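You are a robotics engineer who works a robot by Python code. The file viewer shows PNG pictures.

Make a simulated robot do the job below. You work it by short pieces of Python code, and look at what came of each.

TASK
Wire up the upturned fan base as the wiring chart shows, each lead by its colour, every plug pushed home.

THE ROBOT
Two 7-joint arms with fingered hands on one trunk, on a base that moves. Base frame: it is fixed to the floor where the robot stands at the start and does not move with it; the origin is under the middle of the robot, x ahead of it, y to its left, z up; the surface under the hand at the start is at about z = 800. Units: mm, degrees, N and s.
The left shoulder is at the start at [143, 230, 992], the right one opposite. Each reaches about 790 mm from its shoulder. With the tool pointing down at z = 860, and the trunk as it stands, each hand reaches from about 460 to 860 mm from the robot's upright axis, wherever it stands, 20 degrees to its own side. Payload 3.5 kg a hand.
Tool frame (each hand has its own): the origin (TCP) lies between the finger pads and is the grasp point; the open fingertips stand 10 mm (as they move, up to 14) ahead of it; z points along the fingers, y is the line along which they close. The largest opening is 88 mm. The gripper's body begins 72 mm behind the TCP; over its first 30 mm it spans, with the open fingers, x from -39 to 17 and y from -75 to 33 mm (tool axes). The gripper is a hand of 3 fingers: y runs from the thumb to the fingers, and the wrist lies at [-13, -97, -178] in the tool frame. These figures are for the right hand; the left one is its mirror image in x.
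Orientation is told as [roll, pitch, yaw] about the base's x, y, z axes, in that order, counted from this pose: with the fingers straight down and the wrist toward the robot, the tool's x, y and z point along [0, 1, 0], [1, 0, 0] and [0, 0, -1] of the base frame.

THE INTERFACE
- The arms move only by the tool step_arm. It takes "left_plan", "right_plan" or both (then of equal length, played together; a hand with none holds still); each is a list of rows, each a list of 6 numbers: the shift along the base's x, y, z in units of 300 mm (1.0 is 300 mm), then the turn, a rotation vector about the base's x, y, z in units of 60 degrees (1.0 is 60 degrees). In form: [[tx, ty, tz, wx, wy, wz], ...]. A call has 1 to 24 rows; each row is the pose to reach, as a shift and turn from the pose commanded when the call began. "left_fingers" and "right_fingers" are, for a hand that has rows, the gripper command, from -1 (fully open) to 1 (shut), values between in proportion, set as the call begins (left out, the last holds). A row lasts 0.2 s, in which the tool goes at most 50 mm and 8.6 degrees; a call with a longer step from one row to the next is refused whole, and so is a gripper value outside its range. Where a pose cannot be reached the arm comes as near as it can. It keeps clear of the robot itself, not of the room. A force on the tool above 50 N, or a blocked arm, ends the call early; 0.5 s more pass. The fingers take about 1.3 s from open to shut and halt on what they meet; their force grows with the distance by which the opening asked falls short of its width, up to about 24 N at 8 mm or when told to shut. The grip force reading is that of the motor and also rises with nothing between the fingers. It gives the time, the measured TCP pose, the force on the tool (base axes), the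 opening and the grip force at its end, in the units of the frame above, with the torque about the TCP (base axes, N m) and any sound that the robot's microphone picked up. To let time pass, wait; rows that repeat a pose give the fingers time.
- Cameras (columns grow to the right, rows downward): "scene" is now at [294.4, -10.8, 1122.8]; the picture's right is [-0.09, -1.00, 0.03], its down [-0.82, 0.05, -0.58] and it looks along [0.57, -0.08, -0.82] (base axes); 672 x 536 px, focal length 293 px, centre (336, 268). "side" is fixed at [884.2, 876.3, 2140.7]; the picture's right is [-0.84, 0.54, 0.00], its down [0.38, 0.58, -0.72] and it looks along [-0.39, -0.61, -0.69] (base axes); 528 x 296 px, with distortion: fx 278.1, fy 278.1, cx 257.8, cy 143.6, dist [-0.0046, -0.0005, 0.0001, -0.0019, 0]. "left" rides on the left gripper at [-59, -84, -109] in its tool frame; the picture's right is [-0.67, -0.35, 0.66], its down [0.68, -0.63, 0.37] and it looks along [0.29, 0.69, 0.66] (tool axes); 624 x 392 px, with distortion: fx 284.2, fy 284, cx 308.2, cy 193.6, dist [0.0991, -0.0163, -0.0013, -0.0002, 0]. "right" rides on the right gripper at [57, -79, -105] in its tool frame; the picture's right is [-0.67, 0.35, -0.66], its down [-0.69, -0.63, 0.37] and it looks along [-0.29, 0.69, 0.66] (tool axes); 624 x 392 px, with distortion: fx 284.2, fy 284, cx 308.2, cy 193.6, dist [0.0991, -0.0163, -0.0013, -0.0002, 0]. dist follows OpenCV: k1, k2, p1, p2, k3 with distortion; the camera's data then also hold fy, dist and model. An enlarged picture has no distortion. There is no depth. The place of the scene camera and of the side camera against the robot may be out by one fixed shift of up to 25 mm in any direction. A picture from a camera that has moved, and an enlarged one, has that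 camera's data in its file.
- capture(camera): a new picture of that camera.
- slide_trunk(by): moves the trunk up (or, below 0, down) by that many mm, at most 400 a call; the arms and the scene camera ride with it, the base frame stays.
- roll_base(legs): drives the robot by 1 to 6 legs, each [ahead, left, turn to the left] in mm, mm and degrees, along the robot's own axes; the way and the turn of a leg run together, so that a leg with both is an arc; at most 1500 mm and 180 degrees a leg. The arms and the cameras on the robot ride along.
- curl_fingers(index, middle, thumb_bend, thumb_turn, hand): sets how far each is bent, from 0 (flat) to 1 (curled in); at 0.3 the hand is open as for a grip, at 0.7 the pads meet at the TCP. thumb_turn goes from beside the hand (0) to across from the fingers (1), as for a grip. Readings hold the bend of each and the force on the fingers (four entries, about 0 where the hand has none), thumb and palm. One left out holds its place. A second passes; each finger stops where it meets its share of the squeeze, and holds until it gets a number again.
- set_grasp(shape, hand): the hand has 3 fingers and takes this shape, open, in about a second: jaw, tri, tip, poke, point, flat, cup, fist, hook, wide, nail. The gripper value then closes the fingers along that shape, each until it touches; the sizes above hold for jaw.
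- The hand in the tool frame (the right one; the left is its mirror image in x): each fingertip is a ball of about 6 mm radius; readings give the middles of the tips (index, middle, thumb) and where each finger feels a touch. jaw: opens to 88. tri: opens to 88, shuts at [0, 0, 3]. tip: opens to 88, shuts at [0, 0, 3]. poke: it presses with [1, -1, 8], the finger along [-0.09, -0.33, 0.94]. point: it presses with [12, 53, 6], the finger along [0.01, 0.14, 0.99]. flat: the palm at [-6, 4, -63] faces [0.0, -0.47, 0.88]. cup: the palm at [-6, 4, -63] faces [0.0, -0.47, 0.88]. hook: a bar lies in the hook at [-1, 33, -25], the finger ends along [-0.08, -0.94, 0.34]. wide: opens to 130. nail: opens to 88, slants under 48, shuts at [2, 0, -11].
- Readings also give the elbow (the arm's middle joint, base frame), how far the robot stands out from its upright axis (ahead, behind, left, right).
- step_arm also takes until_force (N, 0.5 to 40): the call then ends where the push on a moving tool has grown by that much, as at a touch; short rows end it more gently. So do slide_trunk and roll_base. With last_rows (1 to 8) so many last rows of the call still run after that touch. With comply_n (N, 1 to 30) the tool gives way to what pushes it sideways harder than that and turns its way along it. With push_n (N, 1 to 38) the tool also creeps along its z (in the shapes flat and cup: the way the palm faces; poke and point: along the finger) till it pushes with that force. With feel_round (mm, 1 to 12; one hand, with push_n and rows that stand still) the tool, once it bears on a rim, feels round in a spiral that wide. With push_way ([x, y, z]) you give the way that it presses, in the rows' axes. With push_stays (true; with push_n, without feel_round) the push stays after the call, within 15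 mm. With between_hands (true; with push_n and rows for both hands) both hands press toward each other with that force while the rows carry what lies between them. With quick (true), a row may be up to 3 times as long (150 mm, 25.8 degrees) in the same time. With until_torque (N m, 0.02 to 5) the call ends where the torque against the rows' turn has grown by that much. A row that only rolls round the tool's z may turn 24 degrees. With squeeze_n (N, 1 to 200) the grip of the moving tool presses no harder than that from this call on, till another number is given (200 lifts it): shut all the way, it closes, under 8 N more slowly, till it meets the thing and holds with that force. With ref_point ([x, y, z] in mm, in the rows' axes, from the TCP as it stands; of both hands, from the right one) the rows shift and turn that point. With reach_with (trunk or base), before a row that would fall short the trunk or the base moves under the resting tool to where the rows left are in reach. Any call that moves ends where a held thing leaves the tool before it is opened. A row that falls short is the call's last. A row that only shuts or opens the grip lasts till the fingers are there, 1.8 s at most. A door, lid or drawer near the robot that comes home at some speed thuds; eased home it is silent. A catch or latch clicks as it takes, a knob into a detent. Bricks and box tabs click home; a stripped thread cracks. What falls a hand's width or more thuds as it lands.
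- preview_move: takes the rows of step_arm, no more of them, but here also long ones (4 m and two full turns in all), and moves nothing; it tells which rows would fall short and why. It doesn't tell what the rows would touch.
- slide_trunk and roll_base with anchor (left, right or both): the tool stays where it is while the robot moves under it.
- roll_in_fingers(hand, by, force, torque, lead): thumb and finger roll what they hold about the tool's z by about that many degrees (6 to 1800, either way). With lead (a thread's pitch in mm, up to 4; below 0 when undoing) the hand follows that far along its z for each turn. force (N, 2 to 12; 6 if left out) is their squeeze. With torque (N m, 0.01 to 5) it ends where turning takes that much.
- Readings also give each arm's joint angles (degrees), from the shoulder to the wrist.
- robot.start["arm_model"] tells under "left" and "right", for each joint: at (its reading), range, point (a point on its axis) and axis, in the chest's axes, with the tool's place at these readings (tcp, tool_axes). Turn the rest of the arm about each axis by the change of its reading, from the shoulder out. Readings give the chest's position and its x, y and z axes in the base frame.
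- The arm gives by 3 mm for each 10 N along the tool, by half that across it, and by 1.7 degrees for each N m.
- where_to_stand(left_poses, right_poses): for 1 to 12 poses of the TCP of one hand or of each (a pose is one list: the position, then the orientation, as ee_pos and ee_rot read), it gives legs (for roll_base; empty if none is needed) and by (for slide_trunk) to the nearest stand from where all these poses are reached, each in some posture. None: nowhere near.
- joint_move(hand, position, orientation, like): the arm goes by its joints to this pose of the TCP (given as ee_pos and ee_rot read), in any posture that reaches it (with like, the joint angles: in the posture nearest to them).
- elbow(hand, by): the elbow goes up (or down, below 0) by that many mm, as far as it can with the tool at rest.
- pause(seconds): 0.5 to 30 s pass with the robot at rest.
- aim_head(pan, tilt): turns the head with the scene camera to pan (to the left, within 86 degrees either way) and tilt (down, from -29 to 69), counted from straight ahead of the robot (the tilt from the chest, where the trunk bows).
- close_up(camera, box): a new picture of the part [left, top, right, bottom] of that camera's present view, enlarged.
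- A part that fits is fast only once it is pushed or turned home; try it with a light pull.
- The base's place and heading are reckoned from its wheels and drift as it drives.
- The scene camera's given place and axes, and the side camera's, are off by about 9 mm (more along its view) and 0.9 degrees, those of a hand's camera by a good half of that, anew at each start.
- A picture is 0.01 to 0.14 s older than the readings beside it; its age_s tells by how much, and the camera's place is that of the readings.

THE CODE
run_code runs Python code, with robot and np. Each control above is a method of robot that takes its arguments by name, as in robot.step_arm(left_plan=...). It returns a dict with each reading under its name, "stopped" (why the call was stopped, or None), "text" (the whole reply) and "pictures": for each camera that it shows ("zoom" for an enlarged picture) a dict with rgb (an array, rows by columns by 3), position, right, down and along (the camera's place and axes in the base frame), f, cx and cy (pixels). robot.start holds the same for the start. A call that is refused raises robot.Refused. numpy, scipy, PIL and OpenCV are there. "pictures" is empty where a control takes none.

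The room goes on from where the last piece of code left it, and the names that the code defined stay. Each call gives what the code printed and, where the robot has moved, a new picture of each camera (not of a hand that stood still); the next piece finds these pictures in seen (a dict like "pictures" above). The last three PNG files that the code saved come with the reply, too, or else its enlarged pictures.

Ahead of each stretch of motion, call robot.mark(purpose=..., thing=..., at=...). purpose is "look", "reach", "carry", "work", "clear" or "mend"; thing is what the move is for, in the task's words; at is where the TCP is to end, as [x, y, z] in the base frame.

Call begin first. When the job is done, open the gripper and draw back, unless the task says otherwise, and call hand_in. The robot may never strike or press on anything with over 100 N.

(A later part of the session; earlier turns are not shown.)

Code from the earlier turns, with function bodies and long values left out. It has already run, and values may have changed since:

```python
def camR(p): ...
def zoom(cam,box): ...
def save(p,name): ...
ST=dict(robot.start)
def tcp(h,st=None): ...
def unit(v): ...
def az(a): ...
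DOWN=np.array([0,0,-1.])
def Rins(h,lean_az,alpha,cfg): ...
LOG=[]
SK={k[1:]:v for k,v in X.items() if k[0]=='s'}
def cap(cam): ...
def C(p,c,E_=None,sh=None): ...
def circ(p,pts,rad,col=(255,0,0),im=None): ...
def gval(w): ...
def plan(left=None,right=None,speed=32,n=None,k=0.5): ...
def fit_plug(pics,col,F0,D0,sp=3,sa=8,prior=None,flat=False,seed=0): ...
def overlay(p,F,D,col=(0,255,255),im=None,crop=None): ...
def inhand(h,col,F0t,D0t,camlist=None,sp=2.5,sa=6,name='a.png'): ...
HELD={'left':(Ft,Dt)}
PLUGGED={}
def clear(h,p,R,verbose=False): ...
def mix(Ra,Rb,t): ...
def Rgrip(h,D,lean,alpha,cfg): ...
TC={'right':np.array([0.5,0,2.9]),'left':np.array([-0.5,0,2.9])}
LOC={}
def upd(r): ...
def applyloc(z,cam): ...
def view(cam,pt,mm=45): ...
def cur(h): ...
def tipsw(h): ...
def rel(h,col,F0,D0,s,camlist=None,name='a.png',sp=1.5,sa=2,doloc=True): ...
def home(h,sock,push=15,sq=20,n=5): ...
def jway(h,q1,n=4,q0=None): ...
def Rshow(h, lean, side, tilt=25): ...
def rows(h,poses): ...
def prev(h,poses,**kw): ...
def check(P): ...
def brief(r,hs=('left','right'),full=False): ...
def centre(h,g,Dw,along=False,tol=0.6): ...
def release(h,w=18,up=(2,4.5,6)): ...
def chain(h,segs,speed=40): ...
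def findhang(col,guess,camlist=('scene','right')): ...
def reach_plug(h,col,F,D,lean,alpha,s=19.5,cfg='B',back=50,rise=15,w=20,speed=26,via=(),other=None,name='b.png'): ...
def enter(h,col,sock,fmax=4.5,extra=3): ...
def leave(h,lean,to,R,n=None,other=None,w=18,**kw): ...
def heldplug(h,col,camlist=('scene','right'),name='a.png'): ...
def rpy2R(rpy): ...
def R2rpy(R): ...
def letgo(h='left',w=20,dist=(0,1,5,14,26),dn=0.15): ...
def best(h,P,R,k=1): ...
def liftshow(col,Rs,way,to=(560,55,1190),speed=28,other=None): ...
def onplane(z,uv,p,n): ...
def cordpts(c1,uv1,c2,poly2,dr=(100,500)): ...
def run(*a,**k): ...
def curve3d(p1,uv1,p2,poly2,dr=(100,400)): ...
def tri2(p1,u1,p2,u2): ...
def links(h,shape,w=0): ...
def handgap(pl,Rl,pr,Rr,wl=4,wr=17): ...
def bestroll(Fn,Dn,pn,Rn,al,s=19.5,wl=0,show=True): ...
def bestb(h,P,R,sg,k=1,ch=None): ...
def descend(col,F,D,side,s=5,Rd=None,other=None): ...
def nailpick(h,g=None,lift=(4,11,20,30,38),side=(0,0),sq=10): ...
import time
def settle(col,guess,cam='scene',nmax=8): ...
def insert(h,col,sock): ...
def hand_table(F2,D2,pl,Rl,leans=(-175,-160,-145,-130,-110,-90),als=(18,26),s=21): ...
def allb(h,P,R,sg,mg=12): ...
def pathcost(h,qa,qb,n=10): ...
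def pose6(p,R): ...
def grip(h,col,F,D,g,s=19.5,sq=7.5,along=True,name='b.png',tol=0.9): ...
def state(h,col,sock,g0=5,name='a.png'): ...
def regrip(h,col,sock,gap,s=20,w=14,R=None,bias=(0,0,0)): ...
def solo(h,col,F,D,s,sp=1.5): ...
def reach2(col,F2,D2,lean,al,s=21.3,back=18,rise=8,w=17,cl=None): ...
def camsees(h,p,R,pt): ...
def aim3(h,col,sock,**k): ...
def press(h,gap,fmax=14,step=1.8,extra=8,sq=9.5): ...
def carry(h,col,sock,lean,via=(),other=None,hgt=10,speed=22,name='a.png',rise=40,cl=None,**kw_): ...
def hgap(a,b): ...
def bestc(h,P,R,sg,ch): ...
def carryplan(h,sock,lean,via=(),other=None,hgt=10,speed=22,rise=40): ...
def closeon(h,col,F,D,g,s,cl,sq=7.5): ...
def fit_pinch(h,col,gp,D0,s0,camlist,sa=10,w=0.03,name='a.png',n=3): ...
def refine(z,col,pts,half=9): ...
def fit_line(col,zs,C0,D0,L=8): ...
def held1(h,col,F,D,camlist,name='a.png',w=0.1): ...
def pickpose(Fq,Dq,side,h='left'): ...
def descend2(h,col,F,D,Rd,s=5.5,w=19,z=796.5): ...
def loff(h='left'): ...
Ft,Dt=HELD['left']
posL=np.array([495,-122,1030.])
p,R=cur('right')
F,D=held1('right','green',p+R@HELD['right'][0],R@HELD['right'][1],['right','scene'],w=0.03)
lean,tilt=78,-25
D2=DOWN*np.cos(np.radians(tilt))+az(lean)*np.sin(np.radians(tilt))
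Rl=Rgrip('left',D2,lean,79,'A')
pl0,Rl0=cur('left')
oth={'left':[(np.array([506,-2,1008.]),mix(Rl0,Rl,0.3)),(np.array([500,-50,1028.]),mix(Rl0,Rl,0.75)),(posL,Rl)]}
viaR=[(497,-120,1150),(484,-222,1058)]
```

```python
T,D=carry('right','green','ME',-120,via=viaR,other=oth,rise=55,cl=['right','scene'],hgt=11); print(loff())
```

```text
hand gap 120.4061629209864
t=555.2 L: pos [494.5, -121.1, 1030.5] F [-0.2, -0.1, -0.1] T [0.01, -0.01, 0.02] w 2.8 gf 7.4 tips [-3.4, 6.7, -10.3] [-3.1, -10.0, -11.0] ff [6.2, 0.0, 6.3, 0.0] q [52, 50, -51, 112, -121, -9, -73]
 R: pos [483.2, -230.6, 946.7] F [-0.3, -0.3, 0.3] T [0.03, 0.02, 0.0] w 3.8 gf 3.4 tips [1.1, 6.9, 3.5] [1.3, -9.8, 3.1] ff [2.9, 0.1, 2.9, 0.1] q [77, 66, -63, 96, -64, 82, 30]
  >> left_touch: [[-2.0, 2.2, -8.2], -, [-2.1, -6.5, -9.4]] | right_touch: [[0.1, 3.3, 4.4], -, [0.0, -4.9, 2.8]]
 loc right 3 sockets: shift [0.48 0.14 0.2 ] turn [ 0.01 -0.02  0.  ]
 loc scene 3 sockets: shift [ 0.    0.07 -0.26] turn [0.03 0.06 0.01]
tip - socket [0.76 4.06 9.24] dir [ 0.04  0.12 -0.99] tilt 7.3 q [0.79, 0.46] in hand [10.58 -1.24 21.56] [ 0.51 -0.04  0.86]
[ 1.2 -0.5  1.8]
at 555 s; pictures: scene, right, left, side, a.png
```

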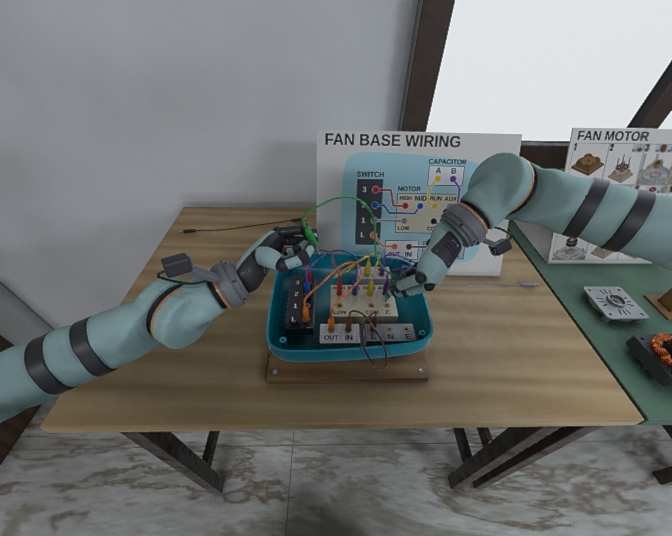

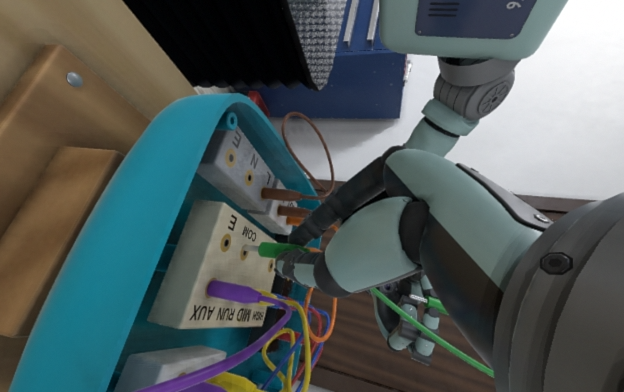

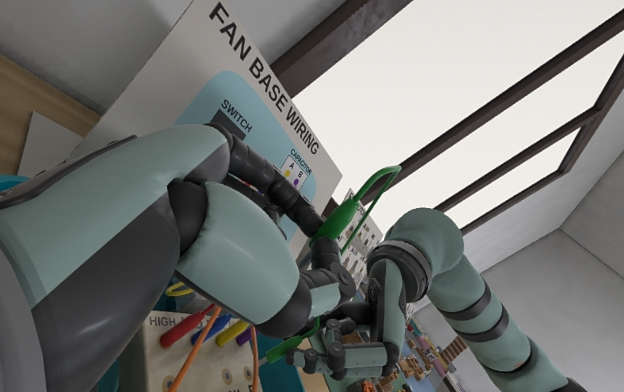

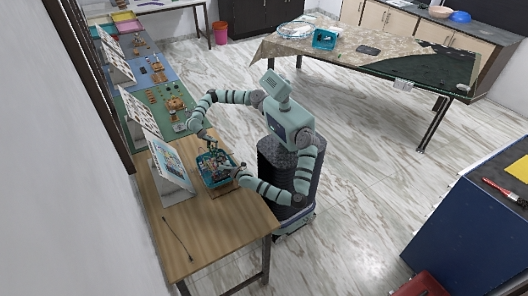

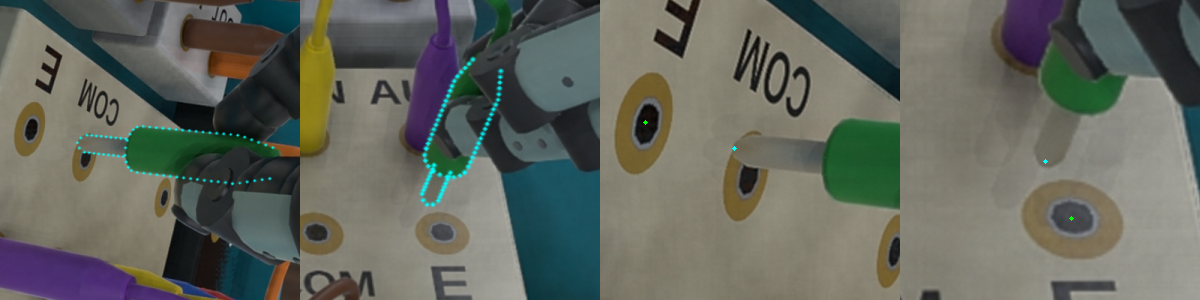

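```python
STC=['scene']
r=enter('right','green','ME',fmax=3.5); Fs,Ds,g,s_=state('right','green','ME'); print(loff())
```

```text
t=557.7 R: pos [483.9, -229.4, 931.3] F [0.2, 0.5, -1.5] T [0.01, 0.01, 0.01] w 5.6 gf 5.3 tips [1.3, 5.8, 2.9] [0.2, -10.5, 1.6] ff [4.9, 0.0, 5.0, 0.0] q [81, 64, -67, 95, -69, 84, 35]
  >> left_touch: [[-2.7, 2.5, -8.4], -, [-0.9, -6.4, -9.4]] | right_touch: [[0.2, 2.8, 3.8], -, [-0.7, -6.5, 3.4]] | stopped in row 10 (right hand): the force on the tool changed by as much as was asked; the commanded pose now 
ME gap 8.2 side [-0.13  0.08] tilt 0.1 | axis in pinch [-1.74 -0.75] s 19.8 [0.7, 0.37]
[ 0.  -0.1  2. ]
at 558 s; pictures: scene, right, side, a.png
```

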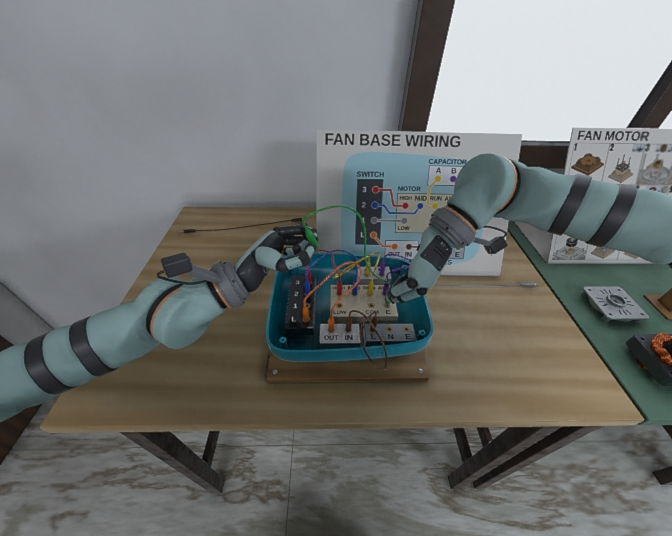

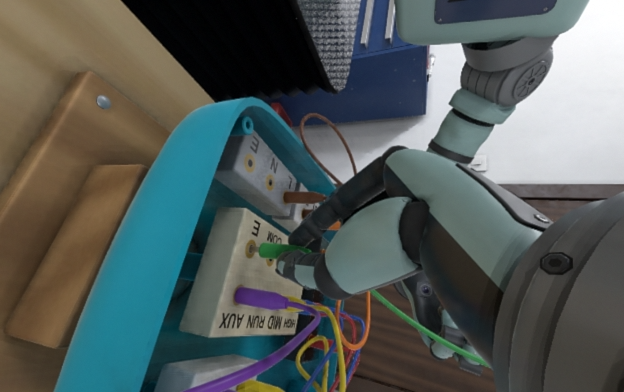

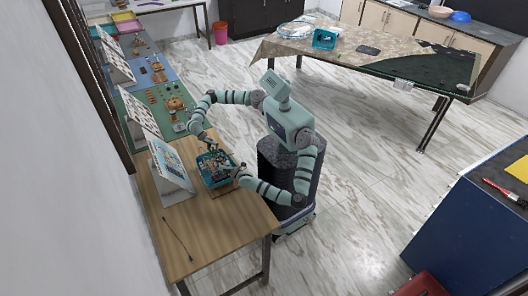

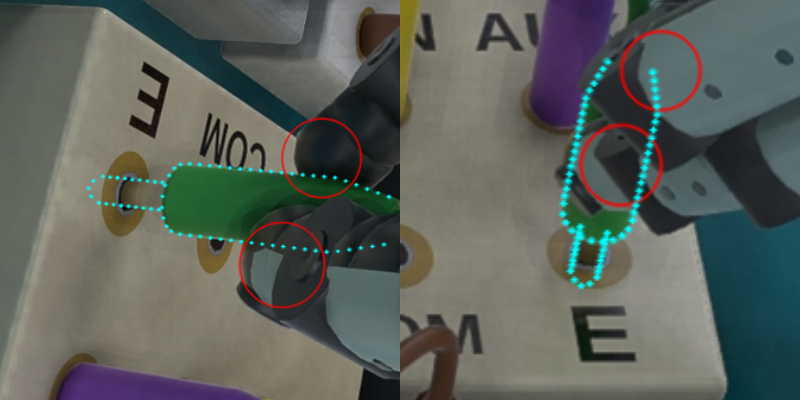

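```python
def closepress(h,gap,still=4,fmax=14,extra=8,sq=9.5):
    p0,Ra=cur(h)
    return run({h:[(p0+[0,0,-s],Ra) for s in np.r_[[0]*still,np.arange(1.8,gap+extra+0.1,1.8)]]},until_force=fmax,**{h[0]+'f':1,'squeeze_n':sq})
p0,Ra=cur('right'); Pg=SK['ME']+[0,0,6.5+20]-Ra@np.array([0.5,-1.2,2.7])
run({'right':[(p0+(Pg-p0)*t,Ra) for t in(0.2,0.7,1)]},rf=gval(13),quiet=True)
Fs,Ds,g,s_=state('right','green','ME',7); gap=(Fs-SK['ME'])[2]; print(loff(),ST['time_s'])
if abs(g[0]-0.4)<1.1 and s_>16.5 and gap<9:
    r=closepress('right',gap); Fs,Ds,g,s_=state('right','green','ME',1,name='b.png'); print(loff())
    if (Fs-SK['ME'])[2]<0.8 and 'snap' in r['text']: PLUGGED['ME']='green'; print('OK')
```

```text
ME gap 8.5 side [0.09 0.15] tilt 1.1 | axis in pinch [ 2.04 -2.03] s 18.8 [0.79, 0.07]
[0.7 0.2 2.8] 559.4
at 559 s; pictures: scene, right, side, a.png
```

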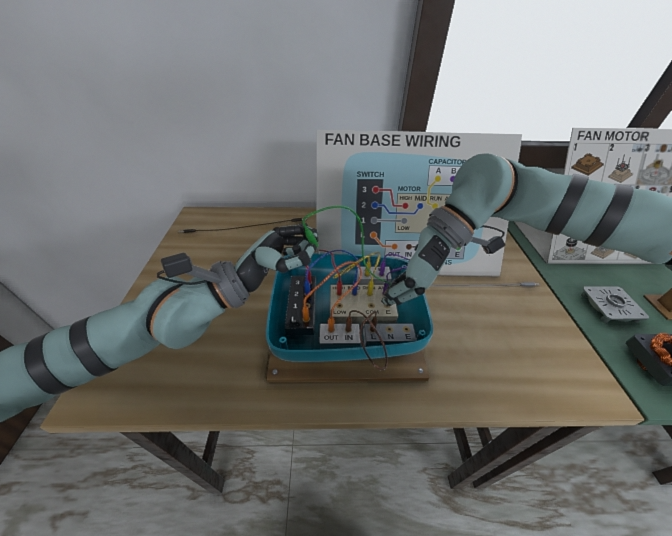

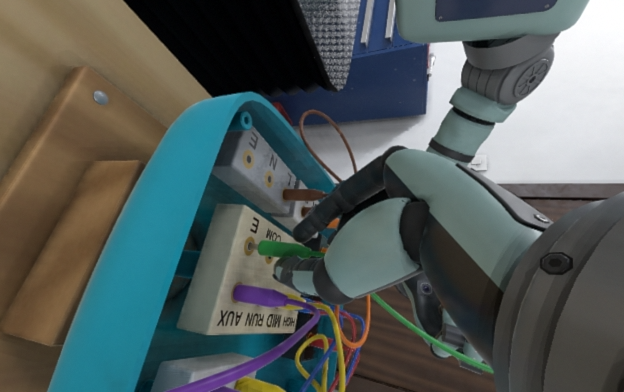

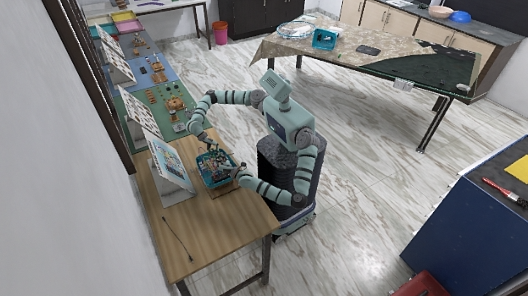

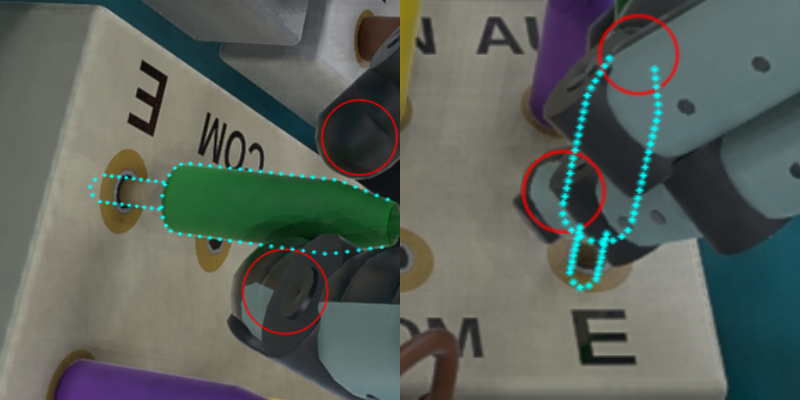

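```python
p0,Ra=cur('right'); d=Ra@np.array([1.15*0.86,-0.8,-1.15*0.51]); d[2]=0
r=run({'right':[(p0+d,Ra)]*4},rf=1,squeeze_n=9.5); print('R off',loff('right'),'L off',loff())
of=loff('right'); 
if abs(of[0]*0.86-of[2]*0.51)<1.1:
    r=press('right',8.5,extra=7); Fs,Ds,g,s_=state('right','green','ME',1,name='b.png'); print(loff())
    if (Fs-SK['ME'])[2]<0.8 and 'snap' in r['text']: PLUGGED['ME']='green'; print('OK')
else: state('right','green','ME',8)
```

```text
t=560.7 R: pos [484.1, -229.2, 930.4] F [-1.1, -0.5, 0.3] T [-0.02, 0.03, -0.03] w 5.8 gf 9.4 tips [1.1, 6.7, 3.2] [-0.3, -10.2, 1.9] ff [8.6, 0.0, 8.6, 0.0] q [81, 63, -67, 94, -69, 84, 35]
  >> left_touch: [[-2.0, 2.0, -7.7], -, [-1.4, -6.6, -8.7]] | right_mean force: [-0.04, 0.04, 0.58] | right_touch: [[1.2, 3.6, 2.4], -, [0.4, -6.1, 2.3]]
R off [ 0.4  0.5 -0.2] L off [ 1.1 -0.8  2.8]
t=562.8 R: pos [485.0, -228.9, 919.6] F [0.1, -0.7, 8.7] T [0.01, 0.02, 0.01] w 5.8 gf 9.2 tips [1.1, 6.7, 3.2] [-1.2, -10.9, 1.9] ff [9.5, 0.0, 9.5, 0.0] q [80, 63, -68, 94, -69, 84, 34]
  >> left_touch: [[-1.9, 2.5, -9.1], -, [-1.8, -5.8, -8.5]] | right_touch: [[1.0, 3.8, 2.6], -, [-1.6, -5.6, 2.7]] | heard: snap
ME gap 0.1 side [0.1  0.02] tilt 4.4 | axis in pinch [-0.65  0.12] s 17.1 [0.65, 0.17]
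[ 0.9 -0.2  2.1]
OK
at 563 s; pictures: scene, right, side, b.png
```

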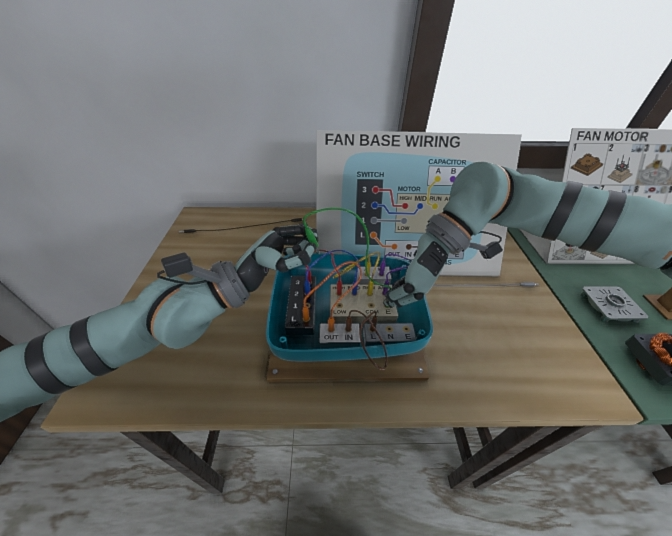

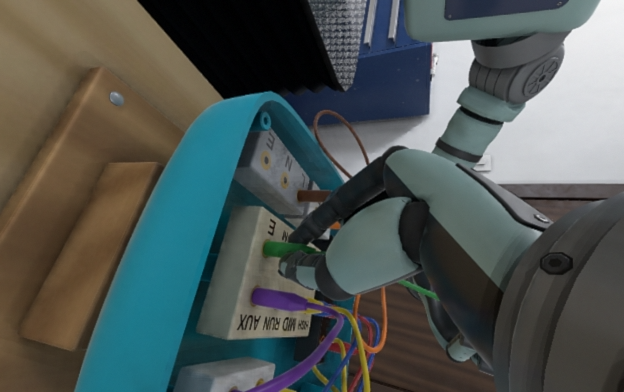

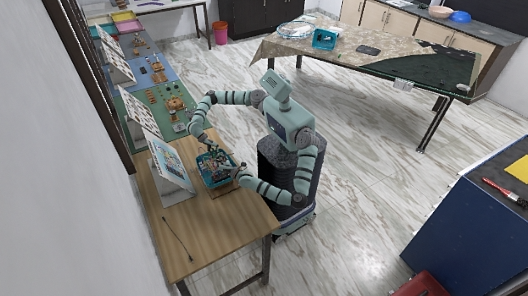

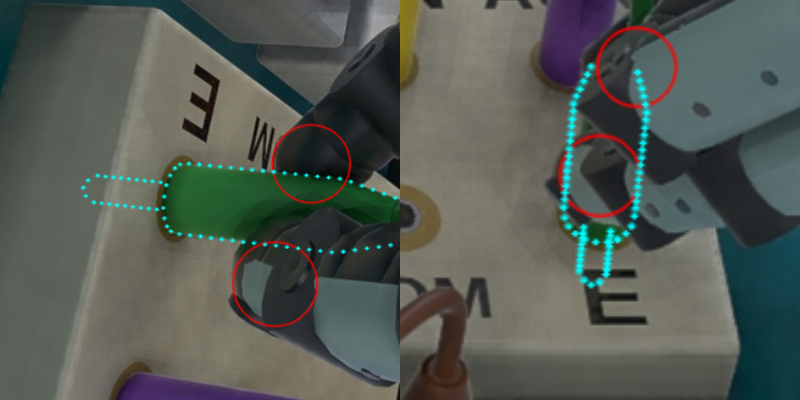

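```python
F2,D2=heldplug('left','green',('scene','left'),name='a.png')
pl,Rl=cur('left'); hand_table(F2,D2,pl,Rl,leans=(175,-175,-165,-155,-140),als=(24,32))
z1=applyloc(C(zoom('scene',[270,185,410,297]),'scene'),'scene'); z2=applyloc(C(zoom('left',[250,130,490,392]),'left'),'left')
save(z1['rgb'],'b.png'); save(z2['rgb'],'c.png')
```

```text
green front [ 493.06 -114.69 1026.21] dir [-0.06 -0.33 -0.94] tilt 19.4 [0.74, 0.54]
in left [ 3.01 -1.37 -7.32] [1.  0.  0.1]
24 [(175, 6.6, 32), (-175, 5.7, 43), (-165, 4.9, 50), (-155, 3.9, 54), (-140, 2.5, 61)]
32 [(175, 6.7, 29), (-175, 5.8, 40), (-165, 5.0, 43), (-155, 3.9, 47), (-140, 2.5, 55)]
at 563 s; pictures: a.png, b.png, c.png
```

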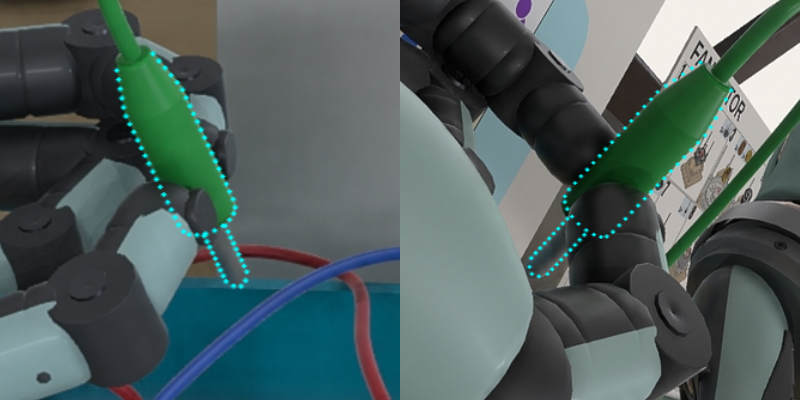

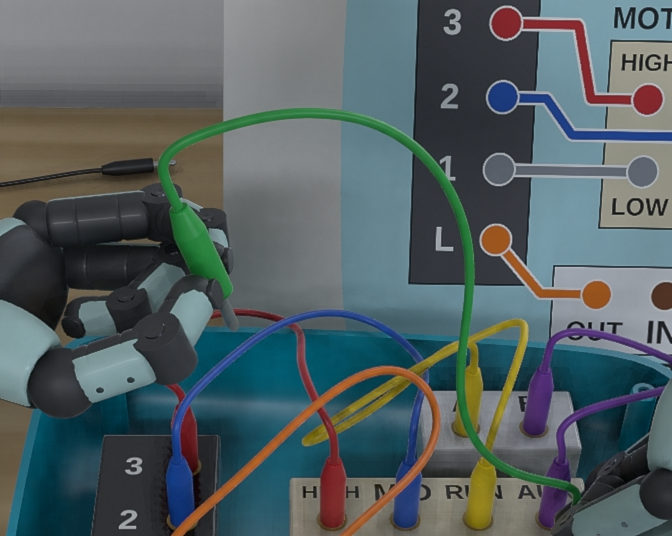

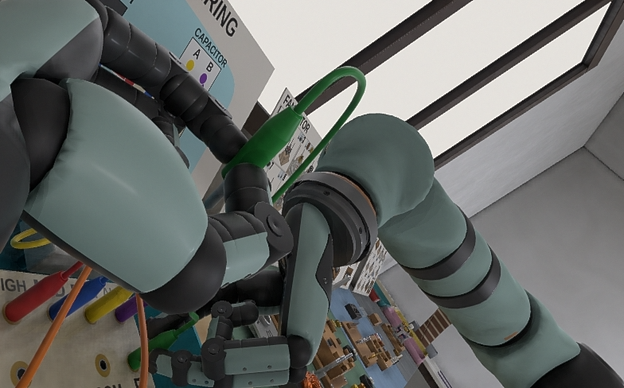

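```python
Rg=Rgrip('right',D2,-169,26,'B'); Pg=F2-21.0*D2-Rg@TC['right']; p0,Ra=cur('right')
Wr=[(p0+[-8,-11,48],Ra),(np.array([460,-205,1032.]),mix(Ra,Rg,0.45)),(np.array([457,-145,1066.]),mix(Ra,Rg,0.9)),(Pg+az(-169)*24-D2*10,Rg)]
P_=plan(right=Wr,speed=24,k=0.8); print([round(handgap(pl,Rl,*w,6,18)) for w in P_['right']],check(P_))
assert min(handgap(pl,Rl,*w,6,18) for w in P_['right'])>7
robot.mark(purpose='clear',thing='green lead in motor E',at=[float(v) for v in p0+[0,0,6]])
release('right',17); HELD.pop('right',None)
robot.mark(purpose='reach',thing='green lead',at=[float(v) for v in Pg])
r=run(plan(right=Wr,speed=24,k=0.8)); print(loff())
F2,D2=heldplug('left','green',('scene','right','left'),name='a.png')
pl,Rl=cur('left'); hand_table(F2,D2,pl,Rl,leans=(175,-175,-165),als=(26,))
```

```text
[125, 123, 119, 108, 96, 86, 75, 61, 48, 38, 32, 18, 9, 8] every row is in reach
t=567.6 R: pos [472.0, -106.6, 1056.6] F [-0.4, 0.8, 0.6] T [0.01, -0.01, -0.02] w 17.4 gf 0.1 tips [0.0, 14.0, 2.3] [-0.5, -14.2, 1.9] ff [0.1, 0.2, 0.0, 0.0] q [116, 48, -76, 103, -99, 79, 129]
  >> left_touch: [[-1.6, 2.8, -7.9], -, [-1.9, -5.9, -8.9]]
[ 1.  -0.1  2.5]
green front [ 494.62 -113.9  1024.82] dir [-0.05 -0.33 -0.94] tilt 19.3 [0.71, 0.31, 0.5]
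in left [ 3.75 -1.27 -7.61] [1.   0.01 0.09]
26 [(175, 6.3, 31), (-175, 5.4, 42), (-165, 4.5, 48)]
at 568 s; pictures: scene, right, side, a.png
```

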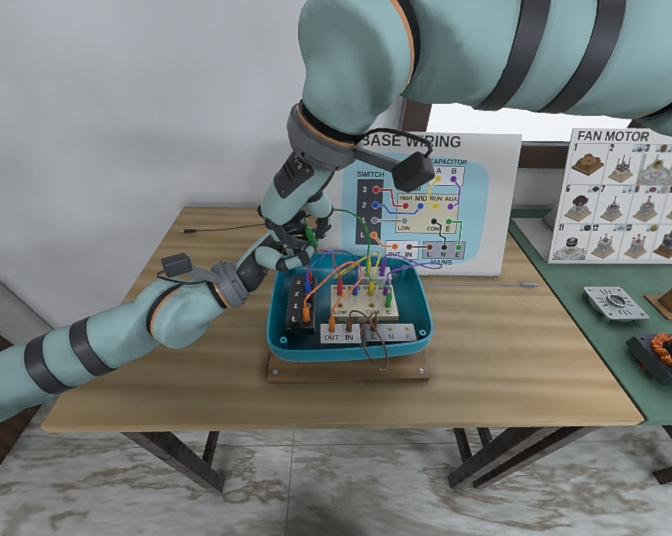

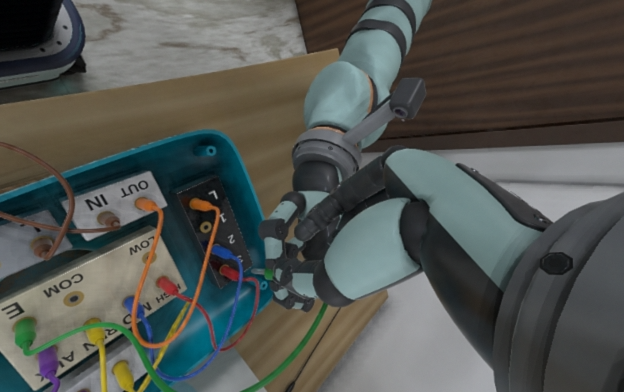

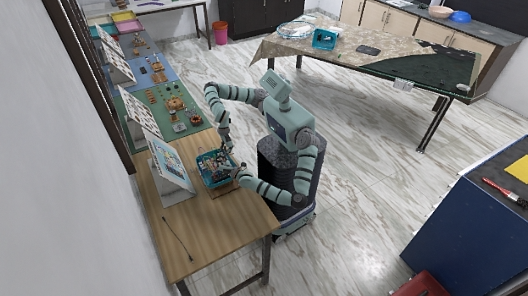

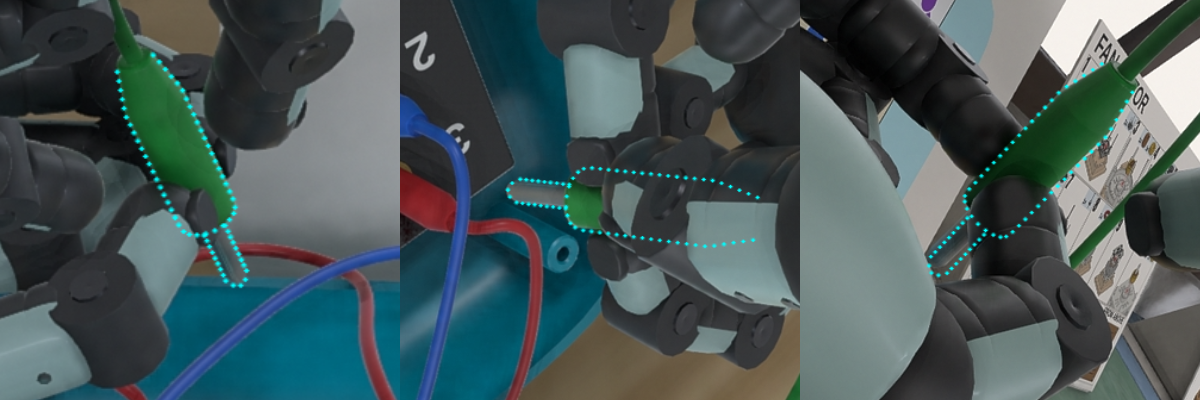

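```python
F3,D3,g=reach2('green',F2,D2,-170,26,s=21.0,back=9,rise=4,cl=['right','scene']); p,R=cur('right'); print('prior',R.T@(F2-21*D2-p),loff())
Dt=R.T@D3; print('axis at 2.7',g+Dt*(2.7-g[2])/Dt[2])
```

```text
gap 4.940585132909185
t=568.5 R: pos [494.7, -107.0, 1046.4] F [0.8, 0.3, -0.1] T [-0.03, 0.01, -0.02] w 17.4 gf 0.1 tips [0.0, 14.0, 2.3] [-0.5, -14.2, 1.9] ff [0.0, 0.0, 0.0, 0.0] q [114, 47, -77, 99, -100, 78, 127]
  >> left_touch: [[-3.0, 2.3, -8.0], -, [-1.3, -6.0, -8.7]]
 loc right 1 sockets: shift [0.61 0.26 0.16] turn [ 0.01 -0.02  0.  ]
 loc scene 3 sockets: shift [-0.    0.06 -0.26] turn [0.03 0.06 0.  ]
grip point in tool [1.46 0.02 0.23] dir [ 0.41 -0.    0.91] q [0.87, 0.76] world front [ 493.51 -113.99 1026.09] dir [-0.03 -0.33 -0.95]
prior [0.34 0.24 2.  ] [ 0.6 -0.4  2.6]
axis at 2.7 [2.59 0.01 2.7 ]
at 569 s; pictures: scene, right, side, b.png
```

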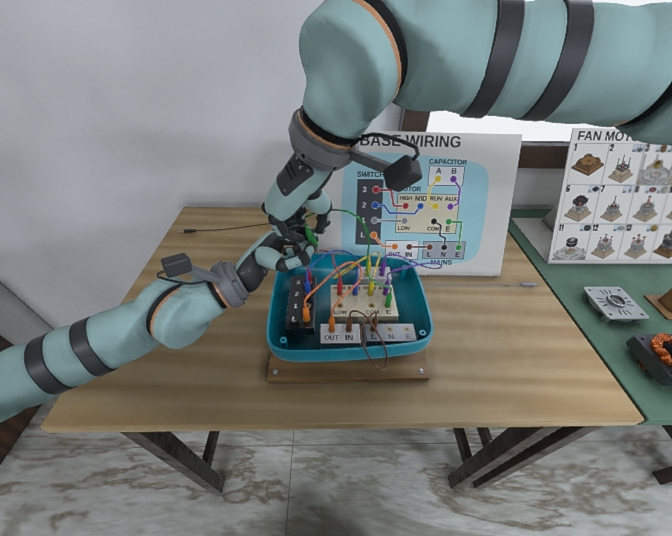

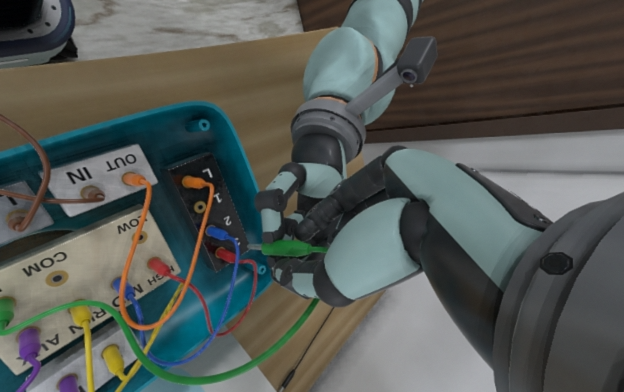

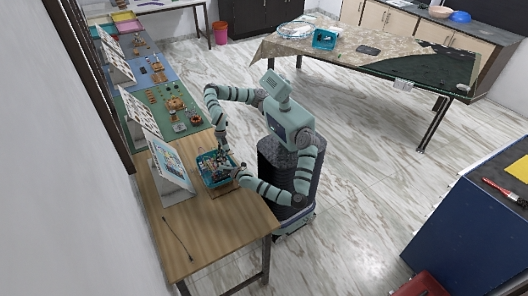

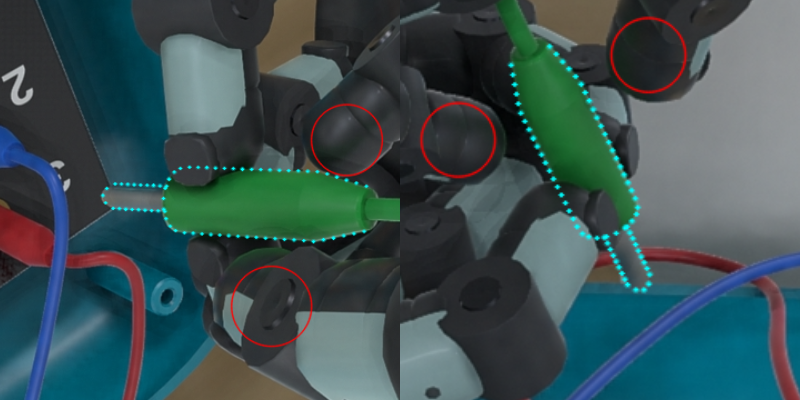

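```python
p,R=cur('right'); d=R@np.array([0.6,0.3,-1.6]); t0=tcp('right')
r=run({'right':[(p+d,R)]*2},quiet=True); print('moved',R.T@(tcp('right')-t0),loff())
F3,D3,g=rel('right','green',F3,D3,21,name='b.png'); Dt=R.T@D3; print('axis at 2.7',g+Dt*(2.7-g[2])/Dt[2],21-(2.7-g[2])/Dt[2])
```

```text
moved [ 1.61 -1.24 -1.7 ] [ 0.8 -0.8  2.9]
 loc right 1 sockets: shift [-0.4   0.45 -0.16] turn [0.02 0.02 0.  ]
 loc scene 3 sockets: shift [-0.    0.06 -0.25] turn [0.03 0.06 0.  ]
grip point in tool [-1.59  0.84  3.23] dir [ 0.41 -0.01  0.91] q [0.8, 0.71] world front [ 494.31 -114.11 1025.16] dir [-0.03 -0.33 -0.94]
axis at 2.7 [-1.83  0.84  2.7 ] 21.578595008236668
at 569 s; pictures: scene, side, b.png
```

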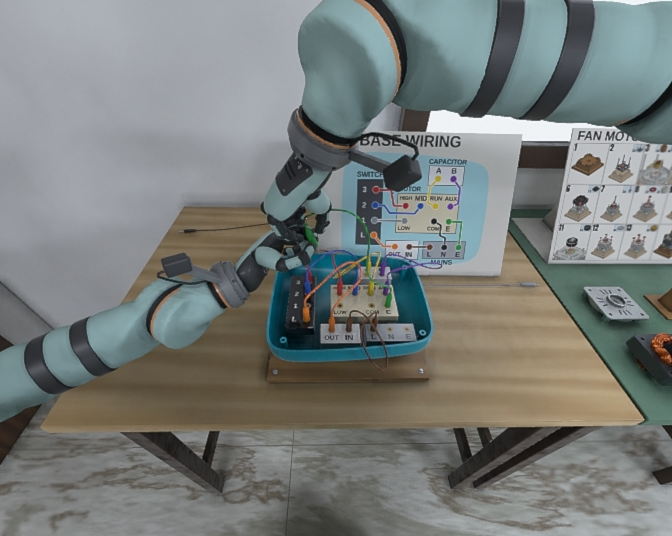

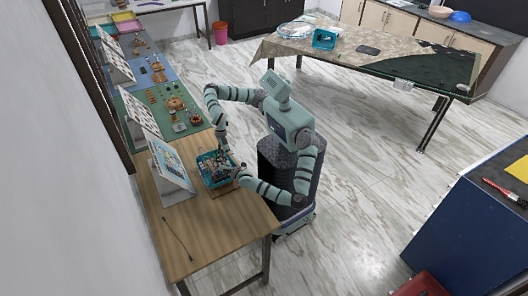

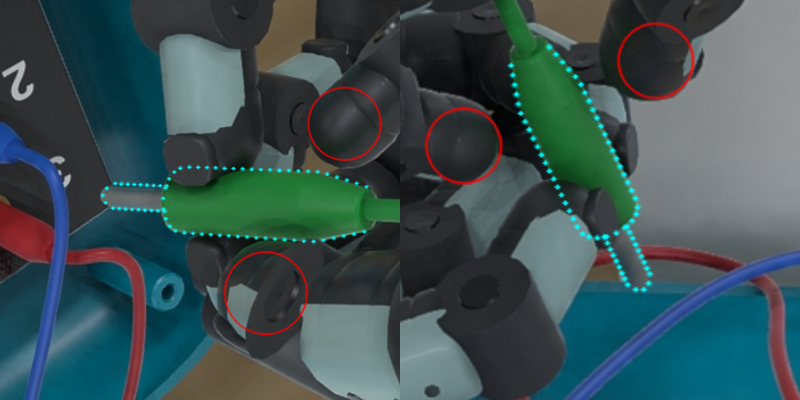

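```python
zS=view('scene',F3-21*D3,22); im=np.clip((zS['rgb']/255.)**0.6*255,0,255).astype(np.uint8)
save(circ(zS,tipsw('right')[[0,2]],5.0,im=im),'a.png')
```

```text
at 569 s; pictures: a.png
```

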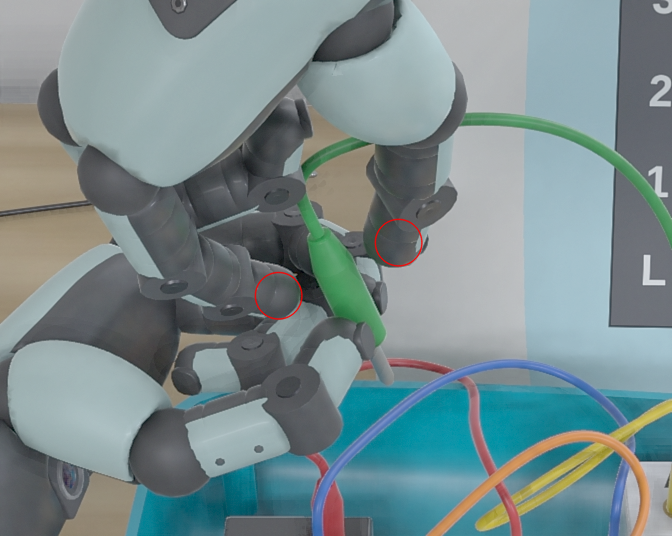

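```python
def raycheck(h,col,F,D,s,y):
    # plug axis in the tool frame from the hand camera alone, given its tool y at the pinch
    p,R=cur(h); z=view(h,F-10*D,30)
    def pr(F_,D_):
        Ft=(F_-p)@R; Dt=D_@R; k=(2.7-Ft[:,2])/Dt[:,2]; return 0.5*(Ft[:,1]+Dt[:,1]*k-y)**2+0.02*np.degrees(np.linalg.norm(D_-D,axis=1))**2
    F1,D1,q=fit_plug([z],col,F,D,2,2,prior=pr); Ft,Dt=R.T@(F1-p),R.T@D1; k=(2.7-Ft[2])/Dt[2]
    save(overlay(z,F1,D1,crop=28,im=circ(z,tipsw(h)[[0,2]],5)),'a.png'); print('axis',Ft+Dt*k,'s %.1f'%-k,q); return F1,D1,Ft+Dt*k
raycheck('right','green',F3,D3,21,0.3)
p,R=cur('right'); d=R@np.array([-0.7,0,0.35]); t0=tcp('right')
r=run({'right':[(p+d,R)]*2},quiet=True); print('moved',R.T@(tcp('right')-t0),loff())
F3,D3,ax=raycheck('right','green',F3,D3,21,0.3)
```

```text
axis [-1.1   0.32  2.7 ] s 20.9 [0.82]
moved [-1.06  1.65 -0.76] [ 1.  -0.7  2.2]
axis [-1.78  0.29  2.7 ] s 24.4 [0.86]
at 570 s; pictures: scene, side, a.png
```

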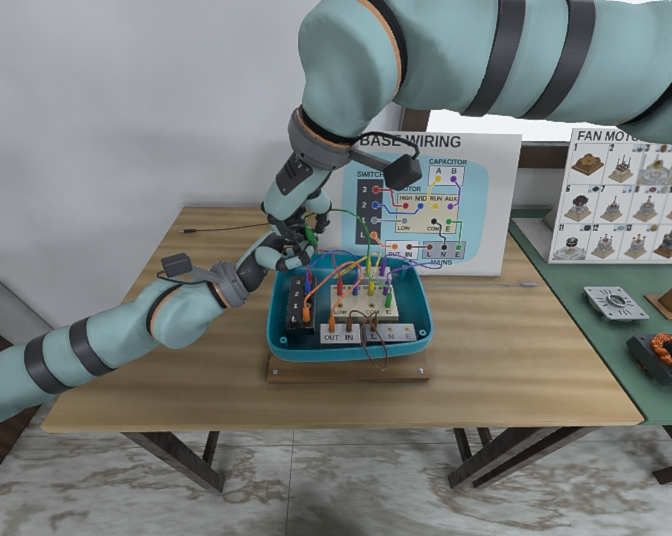

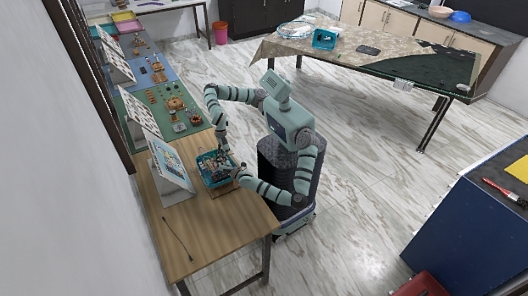

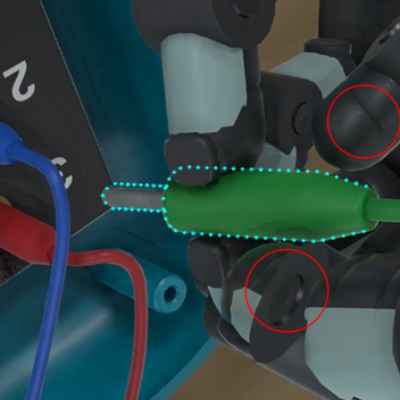

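```python
rc=robot.capture(camera='right'); print([k for k in rc.keys()]); 
def mount(h):
    pic=robot.start['pictures'][h]; p=np.array(robot.start[h+'_ee_pos']); R=rpy2R(robot.start[h+'_ee_rot'])
    return R.T@(np.array(pic['position'])-p), R.T@camR(pic)
MT={h:mount(h) for h in('left','right')}; print(MT['right'][0],MT['left'][0])
def picpose(h):
    pic=cap(h); R=camR(pic)@MT[h][1].T; U,_,Vt=np.linalg.svd(R); R=U@Vt; return np.array(pic['position'])-R@MT[h][0],R
for h in('right','left'):
    p,R=picpose(h); print(h,p,tcp(h),R2rpy(R),ST[h+'_ee_rot'])
```

```text
['stopped', 'text', 'taken', 'pictures']
[  56.9   -78.28 -105.76] [ -57.56  -81.49 -110.06]
right [ 493.61 -107.87 1046.52] [ 493.2 -106.2 1048.3] [-19.57  18.4  100.27] [-19.7, 18.2, 100.1]
left [ 493.3  -120.29 1031.3 ] [ 494.5 -120.5 1030.3] [-103.9    -0.23  -12.1 ] [-104.0, -0.1, -12.0]
at 570 s; pictures: none, as the robot has not moved
```

```python
MT['right']=(np.array([57,-79,-105.]),MT['right'][1]); MT['left']=(np.array([-59,-84,-109.]),MT['left'][1])
for h in('right','left'):
    print(h,MT[h][1].T.round(3).tolist())
    for i in range(2): p,R=picpose(h); print(p,R2rpy(R))
ims=[]
for h in('right','left'):
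    p,R=picpose(h); tw=p+np.array(ST[h+'_fingertips'])@R.T; LOC.pop(h,None); z=view(h,p,24)
    im=np.clip((z['rgb']/255.)**0.6*255,0,255).astype(np.uint8); ims.append(circ(z,tw[[0,2]],5.5,im=im))
save(np.hstack(ims),'a.png')
```

```text
right [[-0.671, 0.347, -0.655], [-0.684, -0.63, 0.367], [-0.286, 0.695, 0.66]]
[ 493.29 -106.99 1047.01] [-19.57  18.4  100.27]
[ 493.29 -106.99 1047.01] [-19.57  18.4  100.27]
left [[-0.671, -0.348, 0.655], [0.685, -0.63, 0.366], [0.286, 0.694, 0.66]]
[ 495.9  -120.15 1029.65] [-103.9    -0.23  -12.1 ]
[ 495.9  -120.15 1029.65] [-103.9    -0.23  -12.1 ]
at 570 s; pictures: a.png
```

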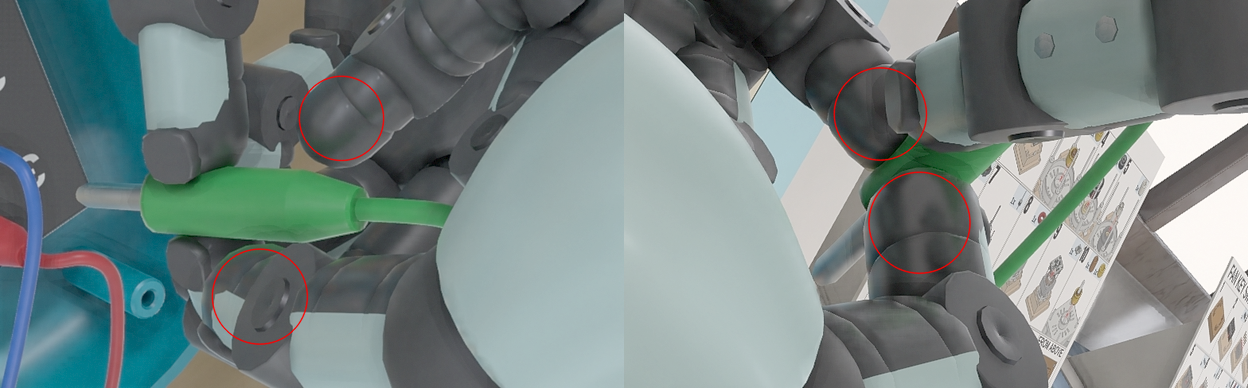

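```python
_PP={}
def _pp(h):
    k=(h,len(LOG))
    if k not in _PP:
        p,R=picpose(h)
        if np.linalg.norm(p-np.array(ST[h+'_ee_pos']))>4: time.sleep(0.3); p,R=picpose(h); print('note: picture pose',h,p,ST[h+'_ee_pos'])
        _PP[k]=(p,R)
    return _PP[k]
def tcp(h,st=None): return np.array(st[h+'_ee_pos'],float) if st else _pp(h)[0].copy()
def toolR(h,st=None): return rpy2R(st[h+'_ee_rot']) if st else _pp(h)[1].copy()
LOC.clear()
F3,D3,g=rel('right','green',F3,D3,21,name='b.png'); R=cur('right')[1]; Dt=R.T@D3; print('axis at 2.7',g+Dt*(2.7-g[2])/Dt[2],21-(2.7-g[2])/Dt[2])
_=raycheck('right','green',F3,D3,21,0.3)
```

```text
loc right 1 sockets: shift [ 0.    0.44 -0.04] turn [0.02 0.   0.  ]
 loc scene 3 sockets: shift [-0.02  0.05 -0.25] turn [0.02 0.07 0.  ]
grip point in tool [-0.41 -0.32  2.74] dir [ 0.41 -0.    0.91] q [0.83, 0.65] world front [ 494.2  -114.17 1024.92] dir [-0.03 -0.33 -0.95]
axis at 2.7 [-0.43 -0.32  2.7 ] 21.045456984216084
axis [-1.22  0.29  2.7 ] s 22.3 [0.86]
at 570 s; pictures: b.png, a.png
```

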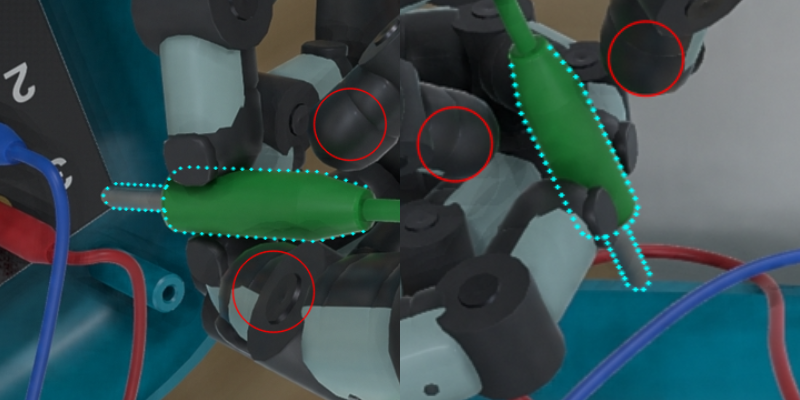

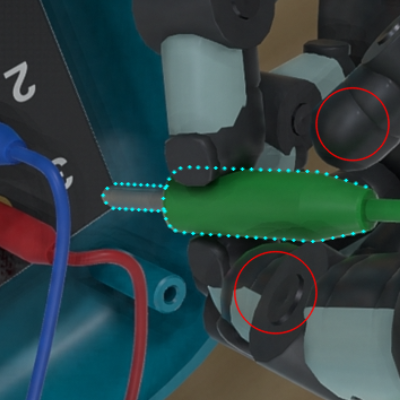

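```python
p,R=cur('right'); d=R@np.array([-0.55,0.2,0.75])
r=run({'right':[(p+d,R)]*5},rf=1,squeeze_n=7.5); print('R off',loff('right'),'L',ST.get('left_touch'),ST['left_grip_width'])
F3,D3=held1('right','green',F3,D3,['right','scene'],w=0.03)
```

```text
t=571.0 R: pos [493.8, -106.1, 1047.2] F [0.1, 0.5, -0.3] T [0.0, -0.01, 0.01] w 5.4 gf 7.9 tips [1.2, 7.3, 2.8] [0.1, -9.7, 1.6] ff [6.8, 0.0, 6.4, 0.0] q [115, 46, -77, 99, -100, 79, 127]
  >> left_touch: [[-1.8, 2.3, -8.4], -, [-0.7, -6.1, -9.5]] | right_mean force: [-0.05, 0.33, 0.0] | right_touch: [[1.9, 2.8, 2.9], -, [1.2, -4.8, 2.4]]
R off [0.9 0.2 0.4] L [[-1.8, 2.3, -8.4], None, [-0.7, -6.1, -9.5]] 2.5
tips mid [ 0.65 -1.2   2.2 ] axis there [ 0.72 -1.01  2.2 ] s 21.9 dir [0.39 0.03 0.92] [0.67, 0.47] touch [[1.9, 2.8, 2.9], None, [1.2, -4.8, 2.4]]
at 571 s; pictures: scene, right, side, a.png
```

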